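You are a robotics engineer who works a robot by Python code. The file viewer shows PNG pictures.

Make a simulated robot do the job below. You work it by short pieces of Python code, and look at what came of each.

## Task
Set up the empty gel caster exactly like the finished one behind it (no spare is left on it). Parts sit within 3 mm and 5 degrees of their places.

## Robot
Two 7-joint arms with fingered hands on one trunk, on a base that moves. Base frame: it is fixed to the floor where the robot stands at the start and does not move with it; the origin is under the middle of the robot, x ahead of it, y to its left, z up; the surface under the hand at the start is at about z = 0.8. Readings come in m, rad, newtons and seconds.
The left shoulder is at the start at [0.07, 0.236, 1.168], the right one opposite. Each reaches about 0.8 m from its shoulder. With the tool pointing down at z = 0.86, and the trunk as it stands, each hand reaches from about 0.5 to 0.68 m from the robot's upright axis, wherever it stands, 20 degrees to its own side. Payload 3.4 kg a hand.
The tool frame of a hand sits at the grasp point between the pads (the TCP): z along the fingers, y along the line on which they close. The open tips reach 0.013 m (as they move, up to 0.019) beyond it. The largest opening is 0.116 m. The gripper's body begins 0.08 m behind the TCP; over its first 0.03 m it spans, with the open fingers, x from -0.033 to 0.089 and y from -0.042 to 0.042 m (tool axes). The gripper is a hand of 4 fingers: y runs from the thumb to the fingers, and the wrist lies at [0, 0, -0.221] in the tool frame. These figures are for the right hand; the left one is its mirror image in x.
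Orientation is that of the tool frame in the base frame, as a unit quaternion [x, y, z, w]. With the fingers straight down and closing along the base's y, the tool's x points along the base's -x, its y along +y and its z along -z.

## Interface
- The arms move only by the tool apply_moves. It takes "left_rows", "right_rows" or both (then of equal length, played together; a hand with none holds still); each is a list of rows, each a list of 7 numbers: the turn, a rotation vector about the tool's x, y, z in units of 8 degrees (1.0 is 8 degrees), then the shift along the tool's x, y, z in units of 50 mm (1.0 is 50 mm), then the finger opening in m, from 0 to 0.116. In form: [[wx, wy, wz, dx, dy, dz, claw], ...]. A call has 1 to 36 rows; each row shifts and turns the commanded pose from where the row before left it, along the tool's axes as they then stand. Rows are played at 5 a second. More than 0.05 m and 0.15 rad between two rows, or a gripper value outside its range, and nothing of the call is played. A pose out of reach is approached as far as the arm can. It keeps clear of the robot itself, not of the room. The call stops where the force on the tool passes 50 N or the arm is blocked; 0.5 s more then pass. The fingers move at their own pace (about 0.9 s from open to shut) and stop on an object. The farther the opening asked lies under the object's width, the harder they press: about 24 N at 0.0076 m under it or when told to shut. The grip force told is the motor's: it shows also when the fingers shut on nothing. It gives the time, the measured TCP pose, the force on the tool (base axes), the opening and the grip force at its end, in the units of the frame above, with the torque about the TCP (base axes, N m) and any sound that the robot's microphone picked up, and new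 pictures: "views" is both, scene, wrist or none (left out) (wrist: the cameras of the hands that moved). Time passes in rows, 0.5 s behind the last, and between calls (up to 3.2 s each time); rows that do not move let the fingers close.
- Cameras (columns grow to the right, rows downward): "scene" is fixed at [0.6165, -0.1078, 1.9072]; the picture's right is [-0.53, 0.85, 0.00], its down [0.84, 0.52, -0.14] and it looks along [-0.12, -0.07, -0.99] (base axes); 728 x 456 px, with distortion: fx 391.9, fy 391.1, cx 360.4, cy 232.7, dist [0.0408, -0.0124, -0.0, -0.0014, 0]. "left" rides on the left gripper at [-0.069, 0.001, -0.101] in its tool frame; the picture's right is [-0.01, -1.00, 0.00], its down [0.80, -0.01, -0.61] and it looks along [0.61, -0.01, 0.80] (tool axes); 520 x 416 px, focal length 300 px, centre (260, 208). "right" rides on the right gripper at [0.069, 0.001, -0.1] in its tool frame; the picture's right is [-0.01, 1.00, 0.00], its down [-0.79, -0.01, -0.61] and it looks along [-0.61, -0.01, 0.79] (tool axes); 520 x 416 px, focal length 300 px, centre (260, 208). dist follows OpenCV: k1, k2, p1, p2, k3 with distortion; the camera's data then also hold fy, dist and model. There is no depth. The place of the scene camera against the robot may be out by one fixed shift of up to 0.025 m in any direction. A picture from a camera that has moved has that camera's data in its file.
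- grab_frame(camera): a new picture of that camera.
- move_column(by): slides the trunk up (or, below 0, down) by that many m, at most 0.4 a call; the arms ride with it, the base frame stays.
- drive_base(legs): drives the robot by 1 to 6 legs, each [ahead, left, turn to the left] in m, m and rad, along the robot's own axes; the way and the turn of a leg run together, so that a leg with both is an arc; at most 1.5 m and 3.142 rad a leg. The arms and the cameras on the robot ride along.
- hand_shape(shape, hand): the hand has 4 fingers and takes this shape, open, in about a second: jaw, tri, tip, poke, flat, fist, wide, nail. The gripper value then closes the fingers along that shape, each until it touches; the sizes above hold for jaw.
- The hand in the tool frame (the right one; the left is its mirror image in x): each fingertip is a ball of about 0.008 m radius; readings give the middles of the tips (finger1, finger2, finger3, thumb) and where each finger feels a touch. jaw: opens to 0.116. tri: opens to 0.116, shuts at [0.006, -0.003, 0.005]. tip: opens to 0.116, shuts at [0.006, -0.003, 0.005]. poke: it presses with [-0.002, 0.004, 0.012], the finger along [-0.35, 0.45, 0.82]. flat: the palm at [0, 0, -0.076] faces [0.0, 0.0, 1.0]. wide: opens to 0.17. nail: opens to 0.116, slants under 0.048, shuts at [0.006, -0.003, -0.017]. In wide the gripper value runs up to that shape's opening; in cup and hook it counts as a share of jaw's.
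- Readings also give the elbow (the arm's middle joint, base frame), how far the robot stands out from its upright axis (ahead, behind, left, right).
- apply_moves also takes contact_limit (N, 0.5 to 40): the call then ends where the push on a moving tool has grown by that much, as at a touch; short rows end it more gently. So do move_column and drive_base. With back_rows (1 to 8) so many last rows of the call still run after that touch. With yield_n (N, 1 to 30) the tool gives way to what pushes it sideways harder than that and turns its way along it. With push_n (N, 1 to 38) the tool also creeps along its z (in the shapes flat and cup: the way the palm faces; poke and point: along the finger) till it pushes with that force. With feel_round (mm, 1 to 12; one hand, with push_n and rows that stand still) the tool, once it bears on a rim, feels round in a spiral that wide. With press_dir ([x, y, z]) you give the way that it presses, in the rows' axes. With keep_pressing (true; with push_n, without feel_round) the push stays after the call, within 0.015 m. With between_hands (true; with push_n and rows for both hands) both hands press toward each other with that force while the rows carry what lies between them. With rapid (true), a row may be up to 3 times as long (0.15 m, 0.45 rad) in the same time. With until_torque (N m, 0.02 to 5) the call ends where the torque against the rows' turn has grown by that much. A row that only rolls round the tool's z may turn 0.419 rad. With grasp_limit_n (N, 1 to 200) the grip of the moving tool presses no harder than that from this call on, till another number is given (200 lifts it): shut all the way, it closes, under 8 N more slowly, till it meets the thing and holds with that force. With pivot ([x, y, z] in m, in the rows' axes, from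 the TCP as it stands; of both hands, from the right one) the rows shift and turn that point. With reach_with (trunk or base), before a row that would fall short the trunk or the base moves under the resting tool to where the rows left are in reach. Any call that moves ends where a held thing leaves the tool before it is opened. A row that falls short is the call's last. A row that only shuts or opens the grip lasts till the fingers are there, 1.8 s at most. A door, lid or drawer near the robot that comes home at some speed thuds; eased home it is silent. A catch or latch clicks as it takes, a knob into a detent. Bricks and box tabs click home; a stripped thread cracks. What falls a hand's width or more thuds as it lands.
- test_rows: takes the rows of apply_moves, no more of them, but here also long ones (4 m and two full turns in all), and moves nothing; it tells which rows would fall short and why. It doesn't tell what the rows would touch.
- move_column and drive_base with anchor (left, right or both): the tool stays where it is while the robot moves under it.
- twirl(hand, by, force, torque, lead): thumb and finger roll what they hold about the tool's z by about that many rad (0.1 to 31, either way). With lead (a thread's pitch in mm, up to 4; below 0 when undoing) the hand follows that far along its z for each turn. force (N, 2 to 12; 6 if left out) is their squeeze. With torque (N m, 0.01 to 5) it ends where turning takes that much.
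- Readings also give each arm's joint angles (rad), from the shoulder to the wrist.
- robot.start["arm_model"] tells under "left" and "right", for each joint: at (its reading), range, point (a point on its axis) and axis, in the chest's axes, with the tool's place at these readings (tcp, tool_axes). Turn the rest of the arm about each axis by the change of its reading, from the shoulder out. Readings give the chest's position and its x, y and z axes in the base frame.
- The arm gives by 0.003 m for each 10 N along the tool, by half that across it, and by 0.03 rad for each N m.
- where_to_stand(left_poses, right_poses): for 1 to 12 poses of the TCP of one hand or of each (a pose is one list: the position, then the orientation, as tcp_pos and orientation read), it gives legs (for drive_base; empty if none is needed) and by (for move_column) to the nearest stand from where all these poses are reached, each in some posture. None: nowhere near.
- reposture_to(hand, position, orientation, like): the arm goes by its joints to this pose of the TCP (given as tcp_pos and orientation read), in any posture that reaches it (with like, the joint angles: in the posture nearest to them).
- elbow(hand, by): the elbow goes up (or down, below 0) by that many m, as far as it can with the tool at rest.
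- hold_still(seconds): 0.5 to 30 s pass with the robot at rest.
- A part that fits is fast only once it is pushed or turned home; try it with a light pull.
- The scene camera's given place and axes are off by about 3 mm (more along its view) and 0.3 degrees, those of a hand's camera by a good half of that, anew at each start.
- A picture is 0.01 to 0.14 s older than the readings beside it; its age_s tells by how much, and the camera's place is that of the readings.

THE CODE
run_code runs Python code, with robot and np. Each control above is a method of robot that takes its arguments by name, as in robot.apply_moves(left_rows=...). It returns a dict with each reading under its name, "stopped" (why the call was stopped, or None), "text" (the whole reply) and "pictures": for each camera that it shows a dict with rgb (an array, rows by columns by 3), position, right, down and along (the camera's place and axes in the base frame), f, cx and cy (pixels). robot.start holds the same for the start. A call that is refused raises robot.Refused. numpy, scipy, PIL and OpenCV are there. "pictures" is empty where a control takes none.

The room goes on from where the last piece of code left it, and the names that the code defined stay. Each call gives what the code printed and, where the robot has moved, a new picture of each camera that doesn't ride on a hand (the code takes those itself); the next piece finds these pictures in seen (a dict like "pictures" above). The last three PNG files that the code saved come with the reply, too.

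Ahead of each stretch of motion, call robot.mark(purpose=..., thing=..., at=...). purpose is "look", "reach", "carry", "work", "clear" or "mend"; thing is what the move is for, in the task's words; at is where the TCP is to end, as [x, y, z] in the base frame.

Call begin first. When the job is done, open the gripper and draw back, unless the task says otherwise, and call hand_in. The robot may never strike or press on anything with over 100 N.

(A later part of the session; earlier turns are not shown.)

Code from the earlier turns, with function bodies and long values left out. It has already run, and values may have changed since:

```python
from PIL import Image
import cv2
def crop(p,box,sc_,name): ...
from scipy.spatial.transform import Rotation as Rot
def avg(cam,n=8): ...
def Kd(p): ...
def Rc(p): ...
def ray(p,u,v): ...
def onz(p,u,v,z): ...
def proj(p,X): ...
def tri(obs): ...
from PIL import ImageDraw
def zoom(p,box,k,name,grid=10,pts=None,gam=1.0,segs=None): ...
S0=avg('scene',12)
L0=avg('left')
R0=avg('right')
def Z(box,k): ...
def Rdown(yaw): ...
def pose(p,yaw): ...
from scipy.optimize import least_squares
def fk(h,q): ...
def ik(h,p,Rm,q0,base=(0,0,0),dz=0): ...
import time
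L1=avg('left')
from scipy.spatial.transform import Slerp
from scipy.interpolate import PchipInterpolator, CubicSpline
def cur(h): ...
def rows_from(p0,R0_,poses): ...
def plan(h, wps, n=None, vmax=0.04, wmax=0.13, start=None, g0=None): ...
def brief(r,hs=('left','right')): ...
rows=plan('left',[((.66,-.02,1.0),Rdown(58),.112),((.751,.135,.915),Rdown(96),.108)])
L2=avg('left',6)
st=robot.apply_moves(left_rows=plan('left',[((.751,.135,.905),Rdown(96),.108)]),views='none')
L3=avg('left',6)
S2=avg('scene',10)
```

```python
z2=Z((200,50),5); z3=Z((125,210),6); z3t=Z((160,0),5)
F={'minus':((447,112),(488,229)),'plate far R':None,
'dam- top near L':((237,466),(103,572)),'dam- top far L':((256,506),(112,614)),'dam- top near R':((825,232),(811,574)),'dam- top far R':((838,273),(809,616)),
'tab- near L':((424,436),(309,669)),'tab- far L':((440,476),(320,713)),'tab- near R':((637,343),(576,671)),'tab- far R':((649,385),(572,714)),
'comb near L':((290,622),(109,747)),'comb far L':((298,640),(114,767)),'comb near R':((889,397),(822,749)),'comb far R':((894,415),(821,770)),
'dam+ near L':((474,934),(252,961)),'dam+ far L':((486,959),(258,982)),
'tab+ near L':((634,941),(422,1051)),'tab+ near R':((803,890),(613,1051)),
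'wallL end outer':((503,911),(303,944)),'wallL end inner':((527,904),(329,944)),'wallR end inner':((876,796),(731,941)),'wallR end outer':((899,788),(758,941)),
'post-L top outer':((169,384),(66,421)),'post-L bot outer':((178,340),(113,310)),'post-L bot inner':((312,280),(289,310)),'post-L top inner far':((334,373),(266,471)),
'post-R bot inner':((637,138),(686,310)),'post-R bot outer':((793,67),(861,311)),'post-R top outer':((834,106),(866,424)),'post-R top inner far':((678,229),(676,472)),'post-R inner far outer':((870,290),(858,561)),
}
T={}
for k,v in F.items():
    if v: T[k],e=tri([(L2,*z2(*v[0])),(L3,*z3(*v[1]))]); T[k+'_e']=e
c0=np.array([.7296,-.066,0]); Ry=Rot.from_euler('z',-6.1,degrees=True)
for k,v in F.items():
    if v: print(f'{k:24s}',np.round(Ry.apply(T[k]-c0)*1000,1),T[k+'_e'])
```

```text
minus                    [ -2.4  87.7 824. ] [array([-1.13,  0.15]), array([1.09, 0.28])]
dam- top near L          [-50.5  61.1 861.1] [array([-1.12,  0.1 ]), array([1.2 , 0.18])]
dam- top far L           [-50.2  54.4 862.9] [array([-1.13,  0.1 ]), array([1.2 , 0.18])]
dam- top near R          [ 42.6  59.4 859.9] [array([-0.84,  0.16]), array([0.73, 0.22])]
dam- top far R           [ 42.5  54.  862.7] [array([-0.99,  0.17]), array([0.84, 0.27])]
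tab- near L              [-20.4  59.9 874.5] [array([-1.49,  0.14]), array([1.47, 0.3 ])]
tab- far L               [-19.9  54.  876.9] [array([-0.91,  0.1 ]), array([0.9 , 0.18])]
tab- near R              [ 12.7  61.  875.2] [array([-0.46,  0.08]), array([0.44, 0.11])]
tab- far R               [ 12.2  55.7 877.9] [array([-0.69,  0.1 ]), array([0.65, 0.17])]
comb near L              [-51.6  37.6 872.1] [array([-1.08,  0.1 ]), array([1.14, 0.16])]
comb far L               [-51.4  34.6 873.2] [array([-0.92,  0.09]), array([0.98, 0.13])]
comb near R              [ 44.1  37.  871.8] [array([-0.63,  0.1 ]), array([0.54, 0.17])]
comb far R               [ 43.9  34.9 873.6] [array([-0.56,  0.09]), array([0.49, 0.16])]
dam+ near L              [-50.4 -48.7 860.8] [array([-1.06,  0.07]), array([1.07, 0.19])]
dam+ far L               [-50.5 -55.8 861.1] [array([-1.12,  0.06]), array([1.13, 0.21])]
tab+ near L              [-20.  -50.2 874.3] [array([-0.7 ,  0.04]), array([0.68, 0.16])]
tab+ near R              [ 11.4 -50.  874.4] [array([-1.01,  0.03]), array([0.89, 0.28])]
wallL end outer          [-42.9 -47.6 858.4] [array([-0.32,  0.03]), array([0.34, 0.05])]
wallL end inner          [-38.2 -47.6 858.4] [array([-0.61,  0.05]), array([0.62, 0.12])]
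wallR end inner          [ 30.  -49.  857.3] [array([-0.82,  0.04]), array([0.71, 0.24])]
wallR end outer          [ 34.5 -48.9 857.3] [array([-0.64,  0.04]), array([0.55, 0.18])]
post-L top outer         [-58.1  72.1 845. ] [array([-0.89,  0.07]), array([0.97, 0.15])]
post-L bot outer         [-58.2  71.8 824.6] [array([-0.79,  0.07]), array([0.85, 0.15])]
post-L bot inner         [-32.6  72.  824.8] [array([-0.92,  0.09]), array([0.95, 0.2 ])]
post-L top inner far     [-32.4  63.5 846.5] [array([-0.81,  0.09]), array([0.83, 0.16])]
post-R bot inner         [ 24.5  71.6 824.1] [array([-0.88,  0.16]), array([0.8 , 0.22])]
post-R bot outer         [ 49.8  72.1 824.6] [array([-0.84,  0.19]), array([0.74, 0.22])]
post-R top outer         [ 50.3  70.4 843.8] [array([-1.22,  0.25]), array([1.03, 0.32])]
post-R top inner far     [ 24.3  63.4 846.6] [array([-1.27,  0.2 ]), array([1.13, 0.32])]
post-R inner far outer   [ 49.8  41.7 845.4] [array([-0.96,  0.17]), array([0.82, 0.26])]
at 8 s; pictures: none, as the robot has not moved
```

```python
src='''
from scipy.ndimage import map_coordinates, gaussian_filter
# all lengths in mm; boxes: (x0,x1,y0,y1,z0,z1)
def mir(b,sx,sy):
    x=sorted([b[0]*sx,b[1]*sx]);y=sorted([b[2]*sy,b[3]*sy]);return (x[0],x[1],y[0],y[1],b[4],b[5]) 
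def m_caster(D):
    B=[(-D['pw'],D['pw'],-D['pl'],D['pl'],-D['pt'],0)]
    for sx in(1,-1):
        for sy in(1,-1):
            B+=[mir((D['ou'],D['eu'],D['sv1'],D['ov'],0,D['ph']),sx,sy),mir((D['su'],D['eu'],D['sv0'],D['sv1'],0,D['ph']),sx,sy),mir((D['iu'],D['eu'],D['iv'],D['sv0'],0,D['ph']),sx,sy)]
    return B
def m_tray(D):
    w,l,t,h,f,n,nw,nd=[D[k] for k in('tw','tl','tt','th','tf','tn','nw','nd')]
    B=[(-w+t,w-t,-l,l,0,f)]
    for sx in(1,-1):
        B.append(mir((w-t,w,-l,l,0,h-nd),sx,1))
        for a,b in((-l,-n-nw),(-n+nw,-nw),(nw,n-nw),(n+nw,l)): B.append(mir((w-t,w,a,b,h-nd,h),sx,1))
    return B
def m_dam(D):
    return [(-D['dw'],D['dw'],-D['dt'],D['dt'],0,D['dh']),(-D['bw'],D['bw'],-D['bt'],D['bt'],D['dh'],D['bh'])]
def m_comb(D):   # origin: underside of the bar
    B=[(-D['cw'],D['cw'],-D['ct'],D['ct'],0,D['ch'])]
    for i in range(8):
        c=(i-3.5)*D['cp']; B.append((c-D['cq'],c+D['cq'],-D['ct'],D['ct'],-D['cl'],0))
    return B
MOD={'caster':m_caster,'tray':m_tray,'dam':m_dam,'comb':m_comb}
EI=[(a,b) for a in range(8) for b in range(a+1,8) if bin(a^b).count('1')==1]
def corners(B):
    B=np.array(B,float); return np.stack([np.stack([B[:,0+(i&1)],B[:,2+((i>>1)&1)],B[:,4+((i>>2)&1)]],1) for i in range(8)],1)
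def T6(x): return Rot.from_euler('xyz',x[3:6],degrees=True).as_matrix(),np.array(x[:3],float)
def inside(B,P,e=0.):
    B=np.array(B); return np.any(np.all((P[:,None,:]>B[None,:,0::2]-e)&(P[:,None,:]<B[None,:,1::2]+e),2),1)
def hits(B,o,P):
    B=np.array(B); d=P-o; L=np.linalg.norm(d,axis=1); d=d/L[:,None]; d=np.where(abs(d)<1e-9,1e-9,d)
    t0=(B[None,:,0::2]+.02-o)/d[:,None,:]; t1=(B[None,:,1::2]-.02-o)/d[:,None,:]
    a=np.minimum(t0,t1).max(2); b=np.maximum(t0,t1).min(2)
    return np.any((a<b)&(a<L[:,None]-.3)&(b>0),1)
class W: pass
def campose(v,X):
    p=v['p']; U,_,Vt=np.linalg.svd(Rc(p)); R=U@Vt; t=np.array(p['position'])*1000
    for key in ('m_'+v['cam'],'v_'+v['name']):
        if key in X:
            x=X[key]; t=t+R@x[:3]; R=R@Rot.from_rotvec(np.radians(x[3:])).as_matrix()
    return R,t
def pj(v,X,P):
    R,t=campose(v,X); c=(P-t)@R; p=v['p']; x=c[:,:2]/c[:,2:]
    if 'dist' in p:
        k=p['dist']; r2=(x**2).sum(1,keepdims=True); a,b=x[:,:1],x[:,1:]
        x=x*(1+k[0]*r2+k[1]*r2**2)+np.c_[2*k[2]*a*b+k[3]*(r2+2*a*a),k[2]*(r2+2*b*b)+2*k[3]*a*b]
    return x*[p['f'],p.get('fy',p['f'])]+[p['cx']+PO,p['cy']+PO]
PO=-.5
def samples(v,X,D,step=3.):
    R,t=campose(v,X); out=[]; H,Wd=v['p']['rgb'].shape[:2]
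    for name,kind in v['objs']:
        B=MOD[kind](D); C=corners(B); Ro,to=T6(X[name]); S=[]
        for bi in range(len(B)):
            for a,b in EI:
                ends=C[bi,[a,b]]@Ro.T+to
                if (((ends-t)@R)[:,2]<20).any(): continue
                uv=pj(v,X,ends); n=int(min(np.linalg.norm(uv[1]-uv[0]),600)/step)
                if n<1: continue
                for s in (np.arange(n)+.5)/n: S.append((bi,a,b,s))
        if not S: continue
        S=np.array(S); bi,a,b=S[:,:3].astype(int).T; s=S[:,3:]
        Pl=C[bi,a]*(1-s)+C[bi,b]*s; ax=np.log2(a^b).astype(int)
        # keep real edges only: 1 or 3 of the 4 quadrants filled
        e1=np.eye(3)[(ax+1)%3]*.05; e2=np.eye(3)[(ax+2)%3]*.05
        cnt=sum(inside(B,Pl+i*e1+j*e2).astype(int) for i in(1,-1) for j in(1,-1))
        ok=(cnt==1)|((cnt==3)&(kind=='caster'))
        P=Pl@Ro.T+to
        for n2,k2 in v['objs']:
            R2,t2=T6(X[n2]); ok&=~hits(MOD[k2](D),(t-t2)@R2,(P-t2)@R2)
        uv=pj(v,X,P); ok&=(uv[:,0]>3)&(uv[:,0]<Wd-4)&(uv[:,1]>3)&(uv[:,1]<H-4)
        if v.get('mask') is not None:
            ui=np.clip(uv.round().astype(int),0,[Wd-1,H-1]); ok&=~v['mask'][ui[:,1],ui[:,0]]
        if v.get('keep') is not None: ok&=v['keep'](name,Pl,bi)
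        d=pj(v,X,P+np.eye(3)[ax]@Ro.T*.5)-uv; d/=np.linalg.norm(d,axis=1,keepdims=True)+1e-12
        if ok.any(): out.append(dict(name=name,kind=kind,bi=bi[ok],a=a[ok],b=b[ok],s=s[ok],uv=uv[ok],n=np.c_[-d[:,1],d[:,0]][ok]))
    return out
def measure(v,sm,rng=2.5,thr=2.0):
    if 'img' not in v: v['img']=gaussian_filter(255*(v['p']['rgb']/255.)**v.get('gam',1.),(.5,.5,0))
    I=v['img']; o=np.arange(-rng-.5,rng+.51,.25)
    for m in sm:
        n=m['n']; tg=np.c_[n[:,1],-n[:,0]]; prof=0
        for w in(-1,0,1):
            q=m['uv'][:,None,:]+o[None,:,None]*n[:,None,:]+w*tg[:,None,:]
            prof=prof+np.stack([map_coordinates(I[...,c],[q[...,1],q[...,0]],order=1,mode='nearest') for c in range(3)],-1)/3
        g=np.linalg.norm(prof[:,4:]-prof[:,:-4],axis=2)/1.73; oc=o[2:-2]
        pk=np.zeros_like(g,bool); pk[:,1:-1]=(g[:,1:-1]>=g[:,:-2])&(g[:,1:-1]>g[:,2:])
        sc=np.where(pk,g*np.exp(-.5*(oc/(rng*.7))**2),0); i=sc.argmax(1); r=np.arange(len(i))
        gm=g[r,i]; wgt=np.clip(g-.7*gm[:,None],0,None)*(abs(oc[None]-oc[i][:,None])<=1.)
        off=(wgt*oc).sum(1)/(wgt.sum(1)+1e-9)
        m['obs']=m['uv']+off[:,None]*n; m['w']=np.where((sc.max(1)>0)&(gm>thr),np.clip(gm/10,.3,1),0)*v.get('wt',1.)
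        if m['kind']=='caster': m['w']=m['w']*np.where(m['bi']==0,.25,1)
    return sm
def fit(views,X,D,freeX,freeD={},rngs=(3,2,1.5),verbose=True,extra=None):
    # freeX: name -> 6 prior sigmas (0: fixed); freeD: name -> sigma
    keys=[(k,i) for k,s in freeX.items() for i in range(6) if s[i]>0]; dk=list(freeD)
    sig=np.array([freeX[k][i] for k,i in keys]+[freeD[k] for k in dk])
    for k in freeX: X.setdefault(k,np.zeros(6)); X[k]=np.array(X[k],float)
    x=np.array([X[k][i] for k,i in keys]+[D[k] for k in dk])
    x0=np.array([0 if k[:2] in('m_','v_') else X[k][i] for k,i in keys]+[D[k] for k in dk])
    def put(x):
        for (k,i),a in zip(keys,x): X[k][i]=a
        for k,a in zip(dk,x[len(keys):]): D[k]=a
    for rng in rngs:
        M=[measure(v,samples(v,X,D),rng) for v in views]
        def res(x,sep=False):
            put(x); r=[]; C={k:corners(f(D)) for k,f in MOD.items()}; per=[]
            for v,sm in zip(views,M):
                for m in sm:
                    c=C[m['kind']]; Ro,to=T6(X[m['name']]); P=(c[m['bi'],m['a']]*(1-m['s'])+c[m['bi'],m['b']]*m['s'])@Ro.T+to
                    e=((pj(v,X,P)-m['obs'])*m['n']).sum(1); per.append((v['name'],m['name'],e[m['w']>0]))
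                    r.append(m['w']*np.sign(e)*np.sqrt(np.log1p((e/.5)**2)))
            if sep: return per
            return np.concatenate(r+[(x-x0)/sig]+([extra(X,D)] if extra else []))
        s=least_squares(res,x,max_nfev=12,x_scale=np.minimum(sig,1)); x=s.x; put(x)
    sd=np.sqrt(np.diag(np.linalg.inv(s.jac.T@s.jac)))
    if verbose:
        print('; '.join(f"{a}/{b} n={len(e)} med={np.median(abs(e)):.2f}" for a,b,e in res(x,True) if len(e)))
        for k in freeX: print(' ',k,np.round(X[k],2),'+-',np.round([sd[j] for j,kk in enumerate(keys) if kk[0]==k],2))
        if dk: print(' ',{k:round(float(D[k]),2) for k in dk})
def show(v,X,D,box,k,name,gam=.8):
    sm=samples(v,X,D,1.5); pts=np.concatenate([m['uv'] for m in sm])
    zoom(v['p'],box,k,name,grid=20,gam=gam)
    im=Image.open(name); d=ImageDraw.Draw(im)
    for u,w in pts:
        x,y=(u-box[0]+.5)*k,(w-box[1]+.5)*k; d.rectangle([x-.5,y-.5,x+.5,y+.5],fill=(255,0,255))
    im.save(name)
def pmask(polys,shape=(416,520)):
    m=np.zeros(shape,np.uint8)
    for p in polys: cv2.fillPoly(m,[np.array(p,np.int32)],1)
    return m>0
'''
exec(src)
D=dict(pw=65,pl=100,pt=12,ou=28.5,eu=54,sv0=51,sv1=60.3,ov=69,ph=21.5,su=47.8,iu=39.6,iv=39,
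 tw=38.7,tl=50,tt=4.5,th=33.5,tf=3,tn=33,nw=2.3,nd=6,dw=46.5,dt=4,dh=37,bw=16,bt=4,bh=52,cw=48,ct=1.7,ch=21,cp=7.5,cq=2.7,cl=21)
def loc(c,u,v,z,yaw=0):
    R,t=T6(c); return np.r_[R@[u,v,z]+t,0,0,c[5]+yaw]
X={}
X['E']=np.array([422.7,-224.3,822,0,0,6.1]); X['F']=np.array([725.3,-63.8,824,0,0,6.1])
X['Ftray']=loc(X['F'],0,0,0);X['Fd-']=loc(X['F'],0,55.3,0);X['Fd+']=loc(X['F'],0,-55.3,0);X['Fcomb']=loc(X['F'],0,33.3,27.5)
Fobjs=[('F','caster'),('Ftray','tray'),('Fd-','dam'),('Fd+','dam'),('Fcomb','comb')]
for z in (.835,.84):
    print([onz(L3,*z3t(*q),z) for q in [(68,59),(880,66),(192,949),(760,951)]])
X['T']=np.array([749,136,803,0,0,6.1])
fm=pmask([[(0,185),(35,160),(50,130),(85,116),(118,135),(112,200),(143,215),(130,300),(125,330),(165,384),(360,380),(378,215),(402,200),(404,135),(435,119),(470,140),(520,190),(520,416),(0,416)]])
V={}
V['L0']=dict(name='L0',cam='L',p=L0,objs=[('E','caster')],mask=fm)
V['L1']=dict(name='L1',cam='L',p=L1,objs=[('E','caster')],mask=fm)
V['L2']=dict(name='L2',cam='L',p=L2,objs=Fobjs+[('E','caster')],mask=fm)
V['L3']=dict(name='L3',cam='L',p=L3,objs=Fobjs+[('T','tray')],mask=fm)
V['R0']=dict(name='R0',cam='R',p=R0,objs=[('E','caster')],mask=fm)
V['S2']=dict(name='S2',cam='S',p=S0,objs=Fobjs+[('T','tray')])
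V['S3']=dict(name='S3',cam='S',p=S2,objs=[('E','caster')])
show(V['L2'],X,D,(200,0,410,255),4,'a.png');show(V['L3'],X,D,(120,0,350,400),3,'b.png');show(V['L1'],X,D,(80,40,300,210),4,'c.png')
```

```text
[array([0.702 , 0.1872, 0.835 ]), array([0.7783, 0.1956, 0.835 ]), array([0.7127, 0.087 , 0.835 ]), array([0.7891, 0.0955, 0.835 ])]
[array([0.7031, 0.1877, 0.84  ]), array([0.7772, 0.1958, 0.84  ]), array([0.7136, 0.0905, 0.84  ]), array([0.7876, 0.0987, 0.84  ])]
at 8 s; pictures: a.png, b.png, c.png
```

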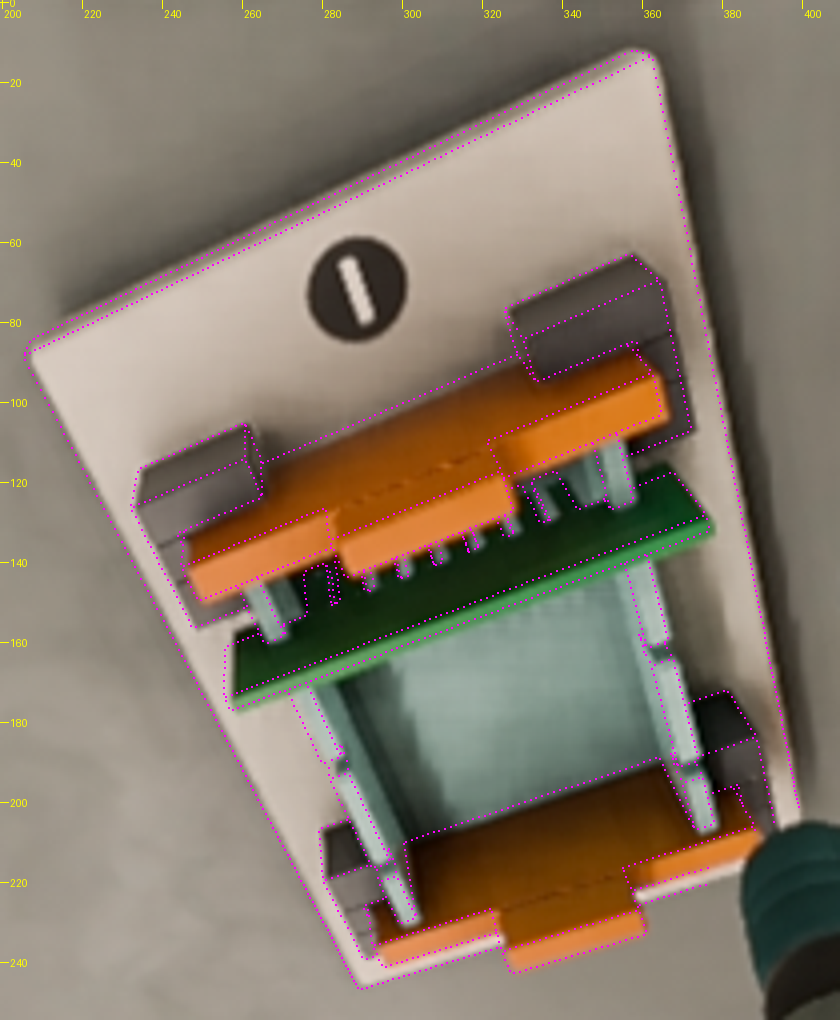

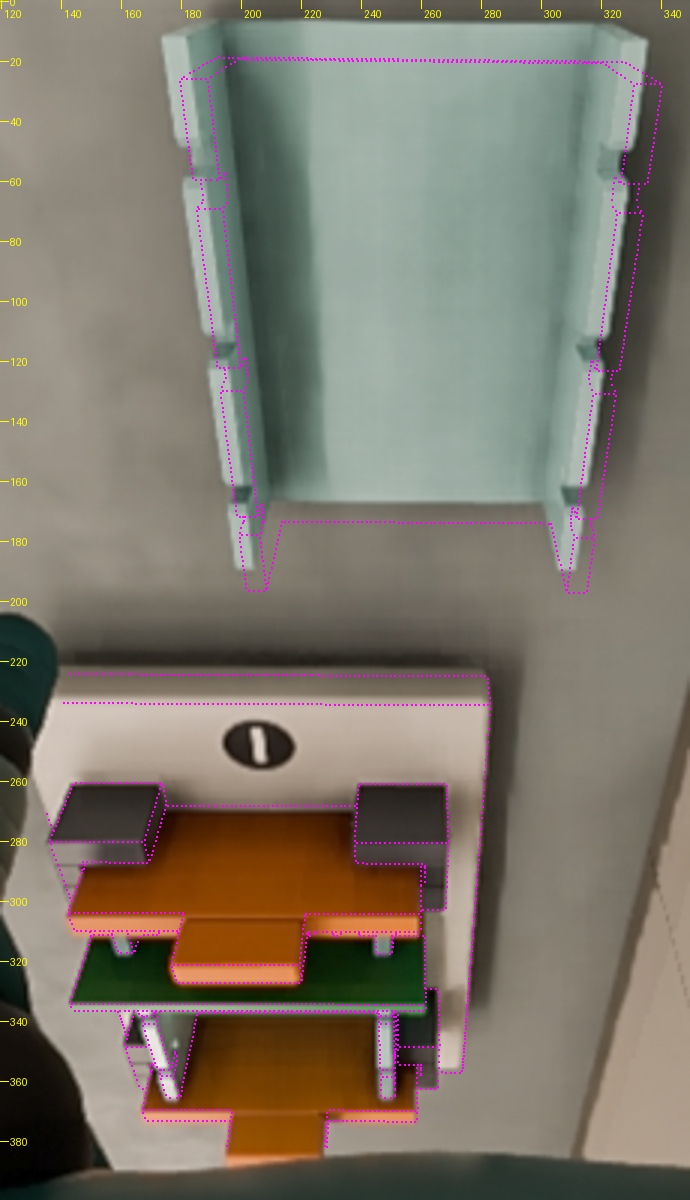

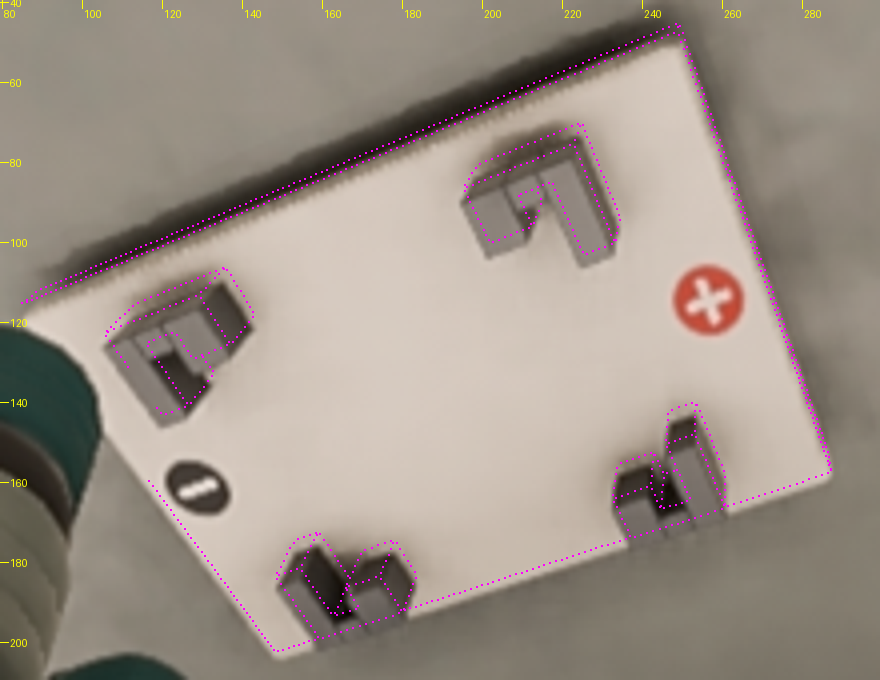

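```python
X['T']=np.array([745.5,141.3,803,0,0,6.1]); X['E']=np.array([419.5,-222.5,822,0,0,6.1])
P4=[20,20,10,0,0,5]
fit([V['L1']],X,D,{'E':[20,20,0,0,0,5]},rngs=(5,3,2))
fit([V['L3']],X,D,{'T':P4},rngs=(5,3,2))
X['v_L0']=np.array([0,2.,0,0,0,0]);X['v_R0']=np.zeros(6)
for k in('L0','R0'): fit([V[k]],X,D,{'v_'+k:[5,5,5,.3,.3,.3]},rngs=(6,4,3,2))
vs=[V[k] for k in('L0','R0','L1','L2','L3')]
fx={k:P4 for k in('E','F','T','Ftray','Fd-','Fd+','Fcomb')}
fx.update({'m_L':[1.7,1.7,1.7,.2,.2,.2],'v_L0':[5,5,5,.3,.3,.3],'v_R0':[5,5,5,.3,.3,.3]})
for k in('L1','L2','L3'): fx['v_'+k]=[.5,.5,.5,.08,.08,.08]
def ex(X,D):
    return np.array([(X['E'][2]-X['F'][2])/.3,(X['Ftray'][2]-X['F'][2])/.1,(X['Fd-'][2]-X['F'][2])/.1,(X['Fd+'][2]-X['F'][2])/.1,(X['Fcomb'][2]-X['F'][2]-D['th']+D['nd'])/.1])
t0=time.time()
fit(vs,X,D,fx,{k:1.5 for k in D},rngs=(2.5,1.5,1.2),extra=ex); print(time.time()-t0)
for k in('Ftray','Fd-','Fd+','Fcomb'):
    R,t=T6(X['F']); print(k,R.T@(X[k][:3]-t),X[k][5]-X['F'][5])
show(V['L2'],X,D,(220,50,410,255),5,'a.png');show(V['L3'],X,D,(160,0,350,200),5,'b.png');show(V['L0'],X,D,(295,0,520,130),5,'c.png')
```

```text
L1/E n=437 med=0.63
  E [ 419.05 -222.43  822.      0.      0.      6.29] +- [0.08 0.07 0.06]
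L3/F n=232 med=0.35; L3/Ftray n=105 med=0.60; L3/Fd- n=128 med=1.14; L3/Fd+ n=62 med=0.48; L3/Fcomb n=104 med=0.19; L3/T n=405 med=0.36
  T [745.81 141.53 801.07   0.     0.     6.19] +- [0.03 0.03 0.11 0.04]
L0/E n=338 med=0.39
  v_L0 [-3.62 -1.47  2.96 -0.43  0.2   0.05] +- [0.73 1.16 0.74 0.2  0.13 0.09]
R0/E n=431 med=0.41
  v_R0 [-2.24  0.37  0.02  0.25  0.3   0.12] +- [0.83 1.16 0.94 0.15 0.12 0.09]
L0/E n=288 med=0.26; R0/E n=395 med=0.20; L1/E n=416 med=0.33; L2/F n=386 med=0.18; L2/Ftray n=151 med=0.21; L2/Fd- n=139 med=0.24; L2/Fd+ n=85 med=0.15; L2/Fcomb n=143 med=0.12; L2/E n=124 med=0.27; L3/F n=259 med=0.18; L3/Ftray n=96 med=0.21; L3/Fd- n=139 med=0.19; L3/Fd+ n=70 med=0.12; L3/Fcomb n=102 med=0.22; L3/T n=394 med=0.14
  E [ 418.46 -223.64  825.18    0.      0.      6.34] +- [0.79 0.91 1.68 0.15]
  F [725.8  -64.22 825.04   0.     0.     6.12] +- [1.01 0.87 1.66 0.15]
  T [746.6  139.72 801.02   0.     0.     6.29] +- [1.07 0.99 1.68 0.15]
  Ftray [725.75 -64.58 825.03   0.     0.     6.1 ] +- [1.01 0.9  1.66 0.16]
  Fd- [720.02 -10.24 825.24   0.     0.     6.21] +- [0.98 0.85 1.66 0.18]
  Fd+ [ 731.8  -119.37  825.02    0.      0.      6.19] +- [1.06 0.95 1.66 0.24]
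  Fcomb [722.48 -32.73 851.22   0.     0.     6.12] +- [0.99 0.86 1.63 0.18]
  m_L [ 0.05  0.31  0.86 -0.11  0.06 -0.03] +- [1.06 1.18 1.33 0.07 0.1  0.12]
  v_L0 [-1.44 -0.5   0.73 -0.44  0.07 -0.01] +- [1.19 1.36 0.92 0.2  0.15 0.11]
  v_R0 [-1.87  0.84 -2.49  0.13  0.18  0.03] +- [1.65 1.67 1.79 0.14 0.15 0.15]
  v_L1 [ 0.02 -0.21  0.3  -0.05  0.01  0.02] +- [0.49 0.46 0.45 0.07 0.07 0.07]
  v_L2 [-0.19  0.38 -0.58  0.13 -0.06 -0.03] +- [0.39 0.38 0.37 0.06 0.06 0.06]
  v_L3 [ 0.18 -0.14  0.35 -0.06  0.05  0.01] +- [0.43 0.42 0.4  0.06 0.06 0.06]
  {'pw': 64.88, 'pl': 100.57, 'pt': 14.72, 'ou': 28.55, 'eu': 54.0, 'sv0': 50.19, 'sv1': 59.76, 'ov': 69.03, 'ph': 21.31, 'su': 46.93, 'iu': 39.08, 'iv': 38.56, 'tw': 38.6, 'tl': 50.49, 'tt': 4.19, 'th': 32.44, 'tf': 2.44, 'tn': 32.2, 'nw': 2.41, 'nd': 6.29, 'dw': 46.34, 'dt': 4.11, 'dh': 36.72, 'bw': 15.86, 'bt': 3.89, 'bh': 50.71, 'cw': 48.03, 'ct': 1.92, 'ch': 20.82, 'cp': 7.78, 'cq': 2.39, 'cl': 20.8}
26.157225847244263
Ftray [-0.0867 -0.3572 -0.016 ] -0.02060806454011832
Fd- [ 0.0096 54.2801  0.1969] 0.08237507849340275
Fd+ [  0.0798 -55.4847  -0.0252] 0.06615255342797166
Fcomb [ 0.058  31.656  26.1803] -0.0068402315502122946
at 8 s; pictures: a.png, b.png, c.png
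```

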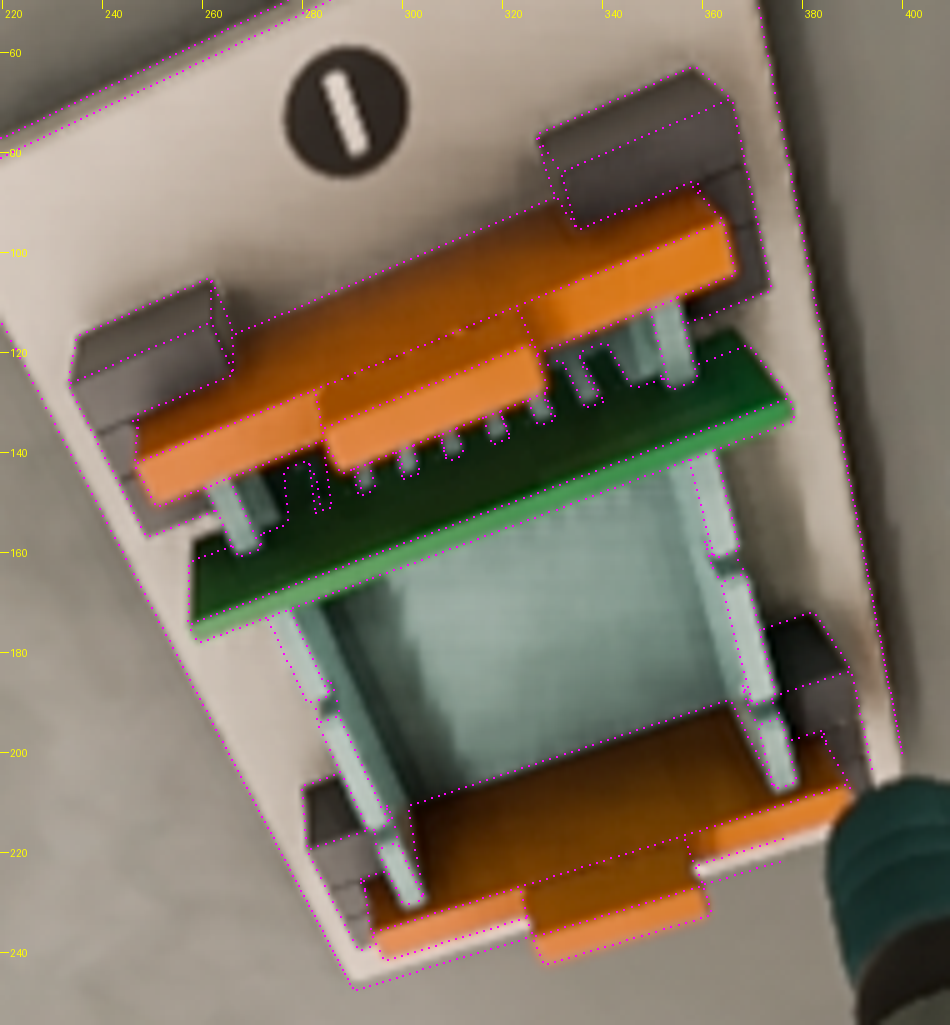

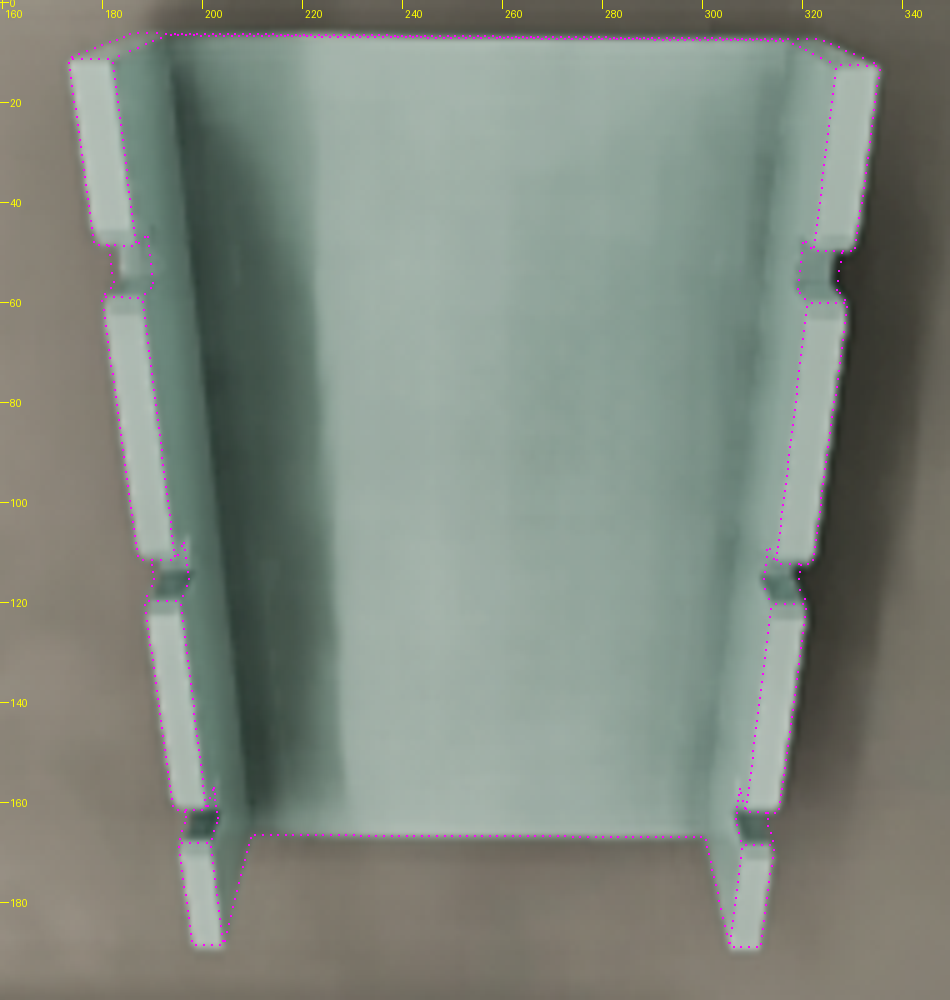

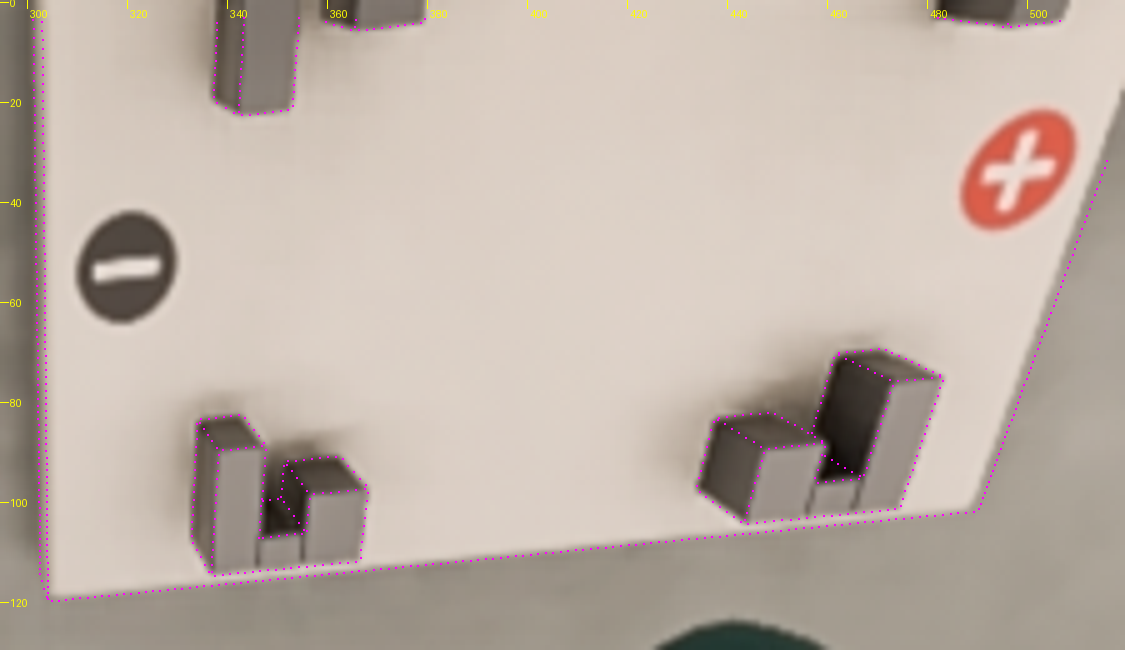

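```python
robot.mark(purpose='reach',thing='gel tray',at=[.7466,.1397,.826])
rows=plan('left',[((.7468,.1392,.865),Rdown(96.3),.102),((.7466,.1397,.826),Rdown(96.3),.094)],vmax=.022)
rows+=[[0,0,0,0,0,0,.06]]
st=robot.apply_moves(left_rows=rows,views='none',grasp_limit_n=12); print(st['text'])
L4=avg('left',6)
zoom(L4,(0,0,520,416),2,'a.png',grid=50)
```

```text
t: 10.3
left_tcp_pos: [0.747, 0.141, 0.8266]
left_orientation: [0.746, -0.666, 0.001, 0.003]
left_ft_force: [-0.4, -0.4, 0.0]
left_ft_torque: [-0.01, -0.03, -0.04]
left_finger_gap: 0.0692
left_finger_force: 11.7
left_shape: jaw
left_fingertips: [[-0.0189, 0.0454, 0.0054], [0.0187, 0.0442, 0.0054], [0.019, -0.0414, 0.0054], [-0.0192, -0.0421, 0.0031]]
left_touch: [[-0.0192, 0.0385, 0.0049], [0.0185, 0.0387, 0.0049], [0.019, -0.037, 0.0045], [-0.0188, -0.0363, 0.0039]]
left_joint angles: [1.312, 0.965, -1.56, 1.08, -1.599, 1.321, 0.489]
left_elbow: [0.4598, 0.2233, 1.1262]
right_tcp_pos: [0.3641, -0.6779, 1.1232]
right_orientation: [0.129, 0.992, 0.001, -0.001]
right_ft_force: [-0.2, 0.5, 0.3]
right_ft_torque: [0.0, -0.01, -0.01]
right_finger_gap: 0.1159
right_finger_force: 0.0
right_shape: jaw
right_fingertips: [[0.0187, 0.0656, 0.005], [-0.0187, 0.0667, 0.0048], [-0.0187, -0.0658, 0.0065], [0.0187, -0.0656, 0.0044]]
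right_joint angles: [0.072, 1.827, 0.281, 1.749, 1.901, -1.862, -1.316]
right_elbow: [0.0729, -0.649, 1.2513]
left joints allow a turn about the tool's z of: [3.491, -2.443]
trunk travel left (down, up): [-0.675, 0.265]
robot x, y, heading: [0.1116, -0.1471, -0.259]
stands out: [0.614, 0.263, 0.53, 0.563]
chest position: [0.116, -0.1447, 1.1712]
chest axes: [[0.9668, -0.2554, -0.0024], [0.2554, 0.9668, 0.0001], [0.0023, -0.0007, 1.0]]
at 10 s; pictures: scene, a.png
```

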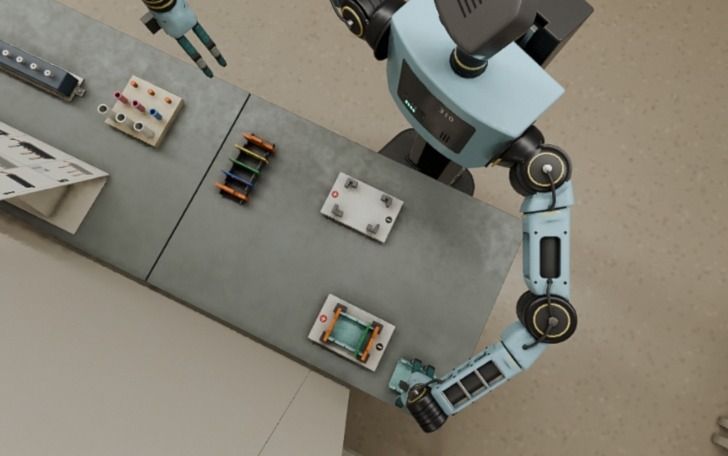

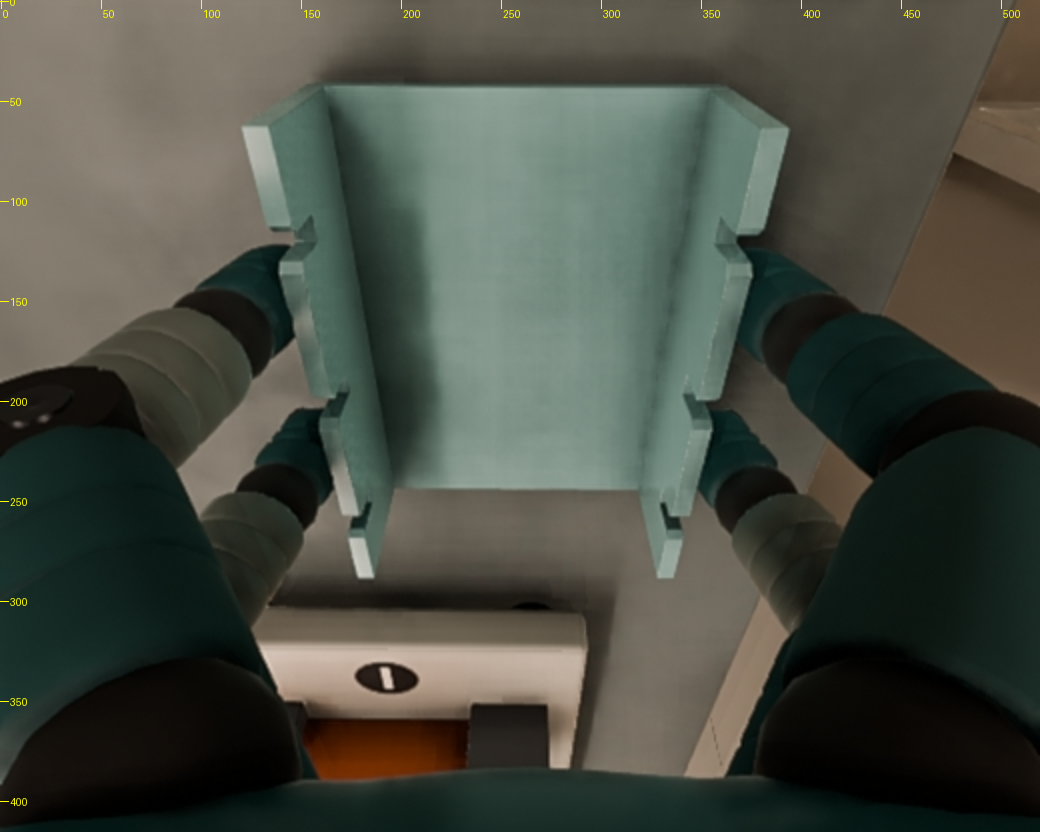

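```python
X['T4']=X['T'].copy()
V['L4']=dict(name='L4',cam='L',p=L4,objs=[('T4','tray')],mask=None)
fit([V['L4']],X,D,{'T4':[5,5,5,2,2,3]},rngs=(6,4,2,1.5))
robot.mark(purpose='carry',thing='gel tray',at=[.4185,-.2236,.85])
GL=.06
rows=plan('left',[((.742,.135,.875),Rdown(96.3),GL),((.66,.07,.925),Rdown(96.3),GL),((.47,-.165,.915),Rdown(96.3),GL),((.4185,-.2236,.885),Rdown(96.3),GL)],g0=GL,vmax=.035)
print(len(rows)); t=robot.test_rows(left_rows=rows); print(t['text'])
if t['text'].startswith('every row'):
    st=robot.apply_moves(left_rows=rows,views='none'); brief(st,['left'])
    L5=avg('left',6)
    zoom(L5,(0,0,520,416),2,'a.png',grid=50)
```

```text
L4/T4 n=566 med=0.34
  T4 [747.07 138.3  802.91   0.16  -0.22   6.8 ] +- [0.04 0.02 0.03 0.04 0.12 0.02]
18
every row is in reach
left fingertips at the last pose, as now bent (base frame): [[0.37, -0.21, 0.879], [0.375, -0.248, 0.879], [0.461, -0.238, 0.88], [0.457, -0.2, 0.881]]
t 13.0 stopped stopped in row 12 (left hand): the held thing left the tool; the commanded pose is now the measured one
left [0.5719, -0.0317, 0.9244] yaw,p,r [96.16 -0.06 -0.41] F [0.1, 0.1, -0.6] T [-0.02, -0.02, -0.04] gap 0.0591 grip 0.1 q [1.506, 1.075, -1.567, 2.077, -1.635, 1.538, 1.368]
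   left joints allow a turn about the tool's z of [4.363, -1.571]
   heard thud
   stopped in row 12 (left hand) the held thing left the tool; the commanded pose is now the measured one
at 13 s; pictures: scene, a.png
```

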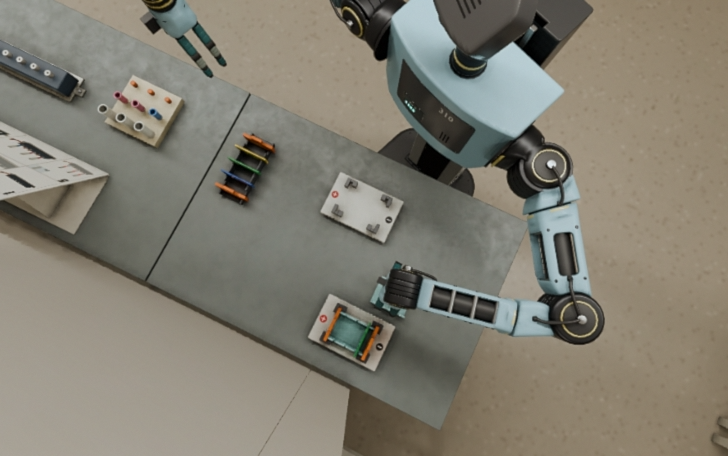

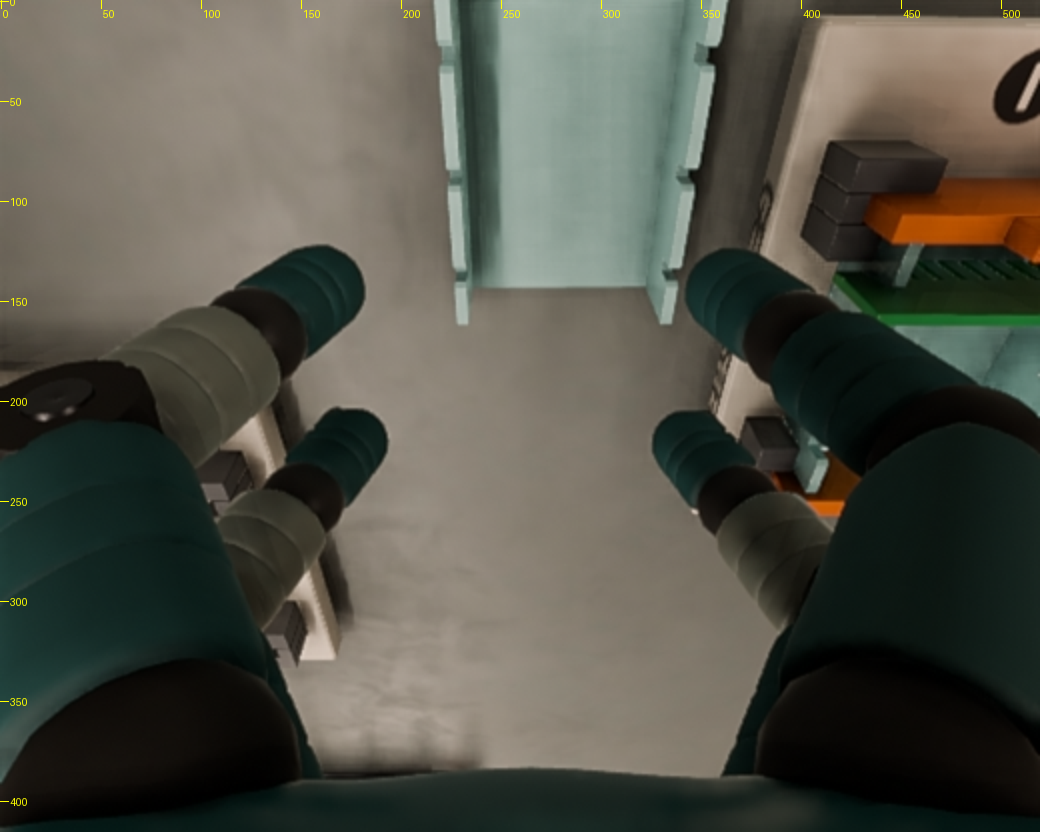

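```python
print(st['text'])
S5=avg('scene',8)
print([onz(L5,*q,.833) for q in [(227.5,161.5),(336,161.5),(219,22),(359,22)]])
fm5=pmask([[(0,175),(55,170),(90,148),(160,117),(188,140),(160,195),(198,215),(165,270),(135,320),(165,384),(360,380),(380,330),(322,225),(345,198),(372,195),(338,145),(360,119),(420,145),(520,195),(520,416),(0,416)]])
a=onz(L5,227.5,161.5,.833);b=onz(L5,336,161.5,.833); yaw=np.degrees(np.arctan2(*(b-a)[1::-1])); print(yaw)
X['T5']=np.r_[((a+b)/2*1000+Rot.from_euler('z',yaw,degrees=True).apply([0,50.3,0]))[:2],801.5,0,0,yaw]
X['F5']=X['F'].copy()
V['L5']=dict(name='L5',cam='L',p=L5,objs=[('T5','tray'),('F5','caster'),('Fd-','dam'),('Fcomb','comb'),('Ftray','tray'),('Fd+','dam')],mask=fm5)
fit([V['L5']],X,D,{'T5':P4,'F5':[5,5,1,0,0,2]},rngs=(4,3,2,1.5))
R,t=T6(X['F5']); print(R.T@(X['T5'][:3]-t))
show(V['L5'],X,D,(200,0,520,270),3,'a.png')
show(V['L4'],X,D,(80,30,440,300),3,'b.png')
zoom(S5,(300,250,445,380),7,'c.png')
```

```text
t: 13.0
left_tcp_pos: [0.5719, -0.0317, 0.9244]
left_orientation: [0.744, -0.668, 0.002, -0.003]
left_ft_force: [0.1, 0.1, -0.6]
left_ft_torque: [-0.02, -0.02, -0.04]
left_finger_gap: 0.0591
left_finger_force: 0.1
left_shape: jaw
left_fingertips: [[-0.0194, 0.0369, 0.0044], [0.0189, 0.0375, 0.0041], [0.019, -0.0369, 0.0041], [-0.0184, -0.0371, 0.0052]]
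left_joint angles: [1.506, 1.075, -1.567, 2.077, -1.635, 1.538, 1.368]
left_elbow: [0.4452, 0.2485, 1.1558]
right_tcp_pos: [0.3634, -0.6773, 1.1229]
right_orientation: [0.129, 0.992, 0.001, -0.001]
right_ft_force: [0.0, 0.3, -0.4]
right_ft_torque: [-0.01, 0.0, 0.03]
right_finger_gap: 0.1159
right_finger_force: 0.1
right_shape: jaw
right_fingertips: [[0.0187, 0.0656, 0.005], [-0.0187, 0.0667, 0.0048], [-0.0187, -0.0658, 0.0065], [0.0187, -0.0656, 0.0044]]
right_joint angles: [0.068, 1.834, 0.286, 1.744, 1.908, -1.862, -1.318]
right_elbow: [0.0738, -0.6477, 1.2486]
left joints allow a turn about the tool's z of: [4.363, -1.571]
trunk travel left (down, up): [-0.674, 0.266]
robot x, y, heading: [0.1116, -0.1471, -0.259]
stands out: [0.488, 0.263, 0.527, 0.562]
chest position: [0.1155, -0.1444, 1.1686]
chest axes: [[0.9668, -0.2554, -0.0019], [0.2554, 0.9668, -0.0004], [0.0019, -0.0001, 1.0]]
heard: thud
stopped in row 12 (left hand): the held thing left the tool; the commanded pose is now the measured one
[array([ 0.5543, -0.072 ,  0.833 ]), array([ 0.6325, -0.0633,  0.833 ]), array([0.5452, 0.0136, 0.833 ]), array([0.6218, 0.0226, 0.833 ])]
6.409801612307945
L5/T5 n=275 med=0.15; L5/F5 n=211 med=0.28; L5/Fd- n=20 med=0.63; L5/Fcomb n=93 med=0.92; L5/Ftray n=9 med=0.40
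  T5 [587.92 -17.73 802.1    0.     0.     6.76] +- [0.03 0.06 0.12 0.04]
  F5 [727.23 -62.49 826.6    0.     0.     5.97] +- [0.31 0.19 0.41 0.2 ]
[-133.9      59.0157  -24.4972]
at 13 s; pictures: a.png, b.png, c.png
```

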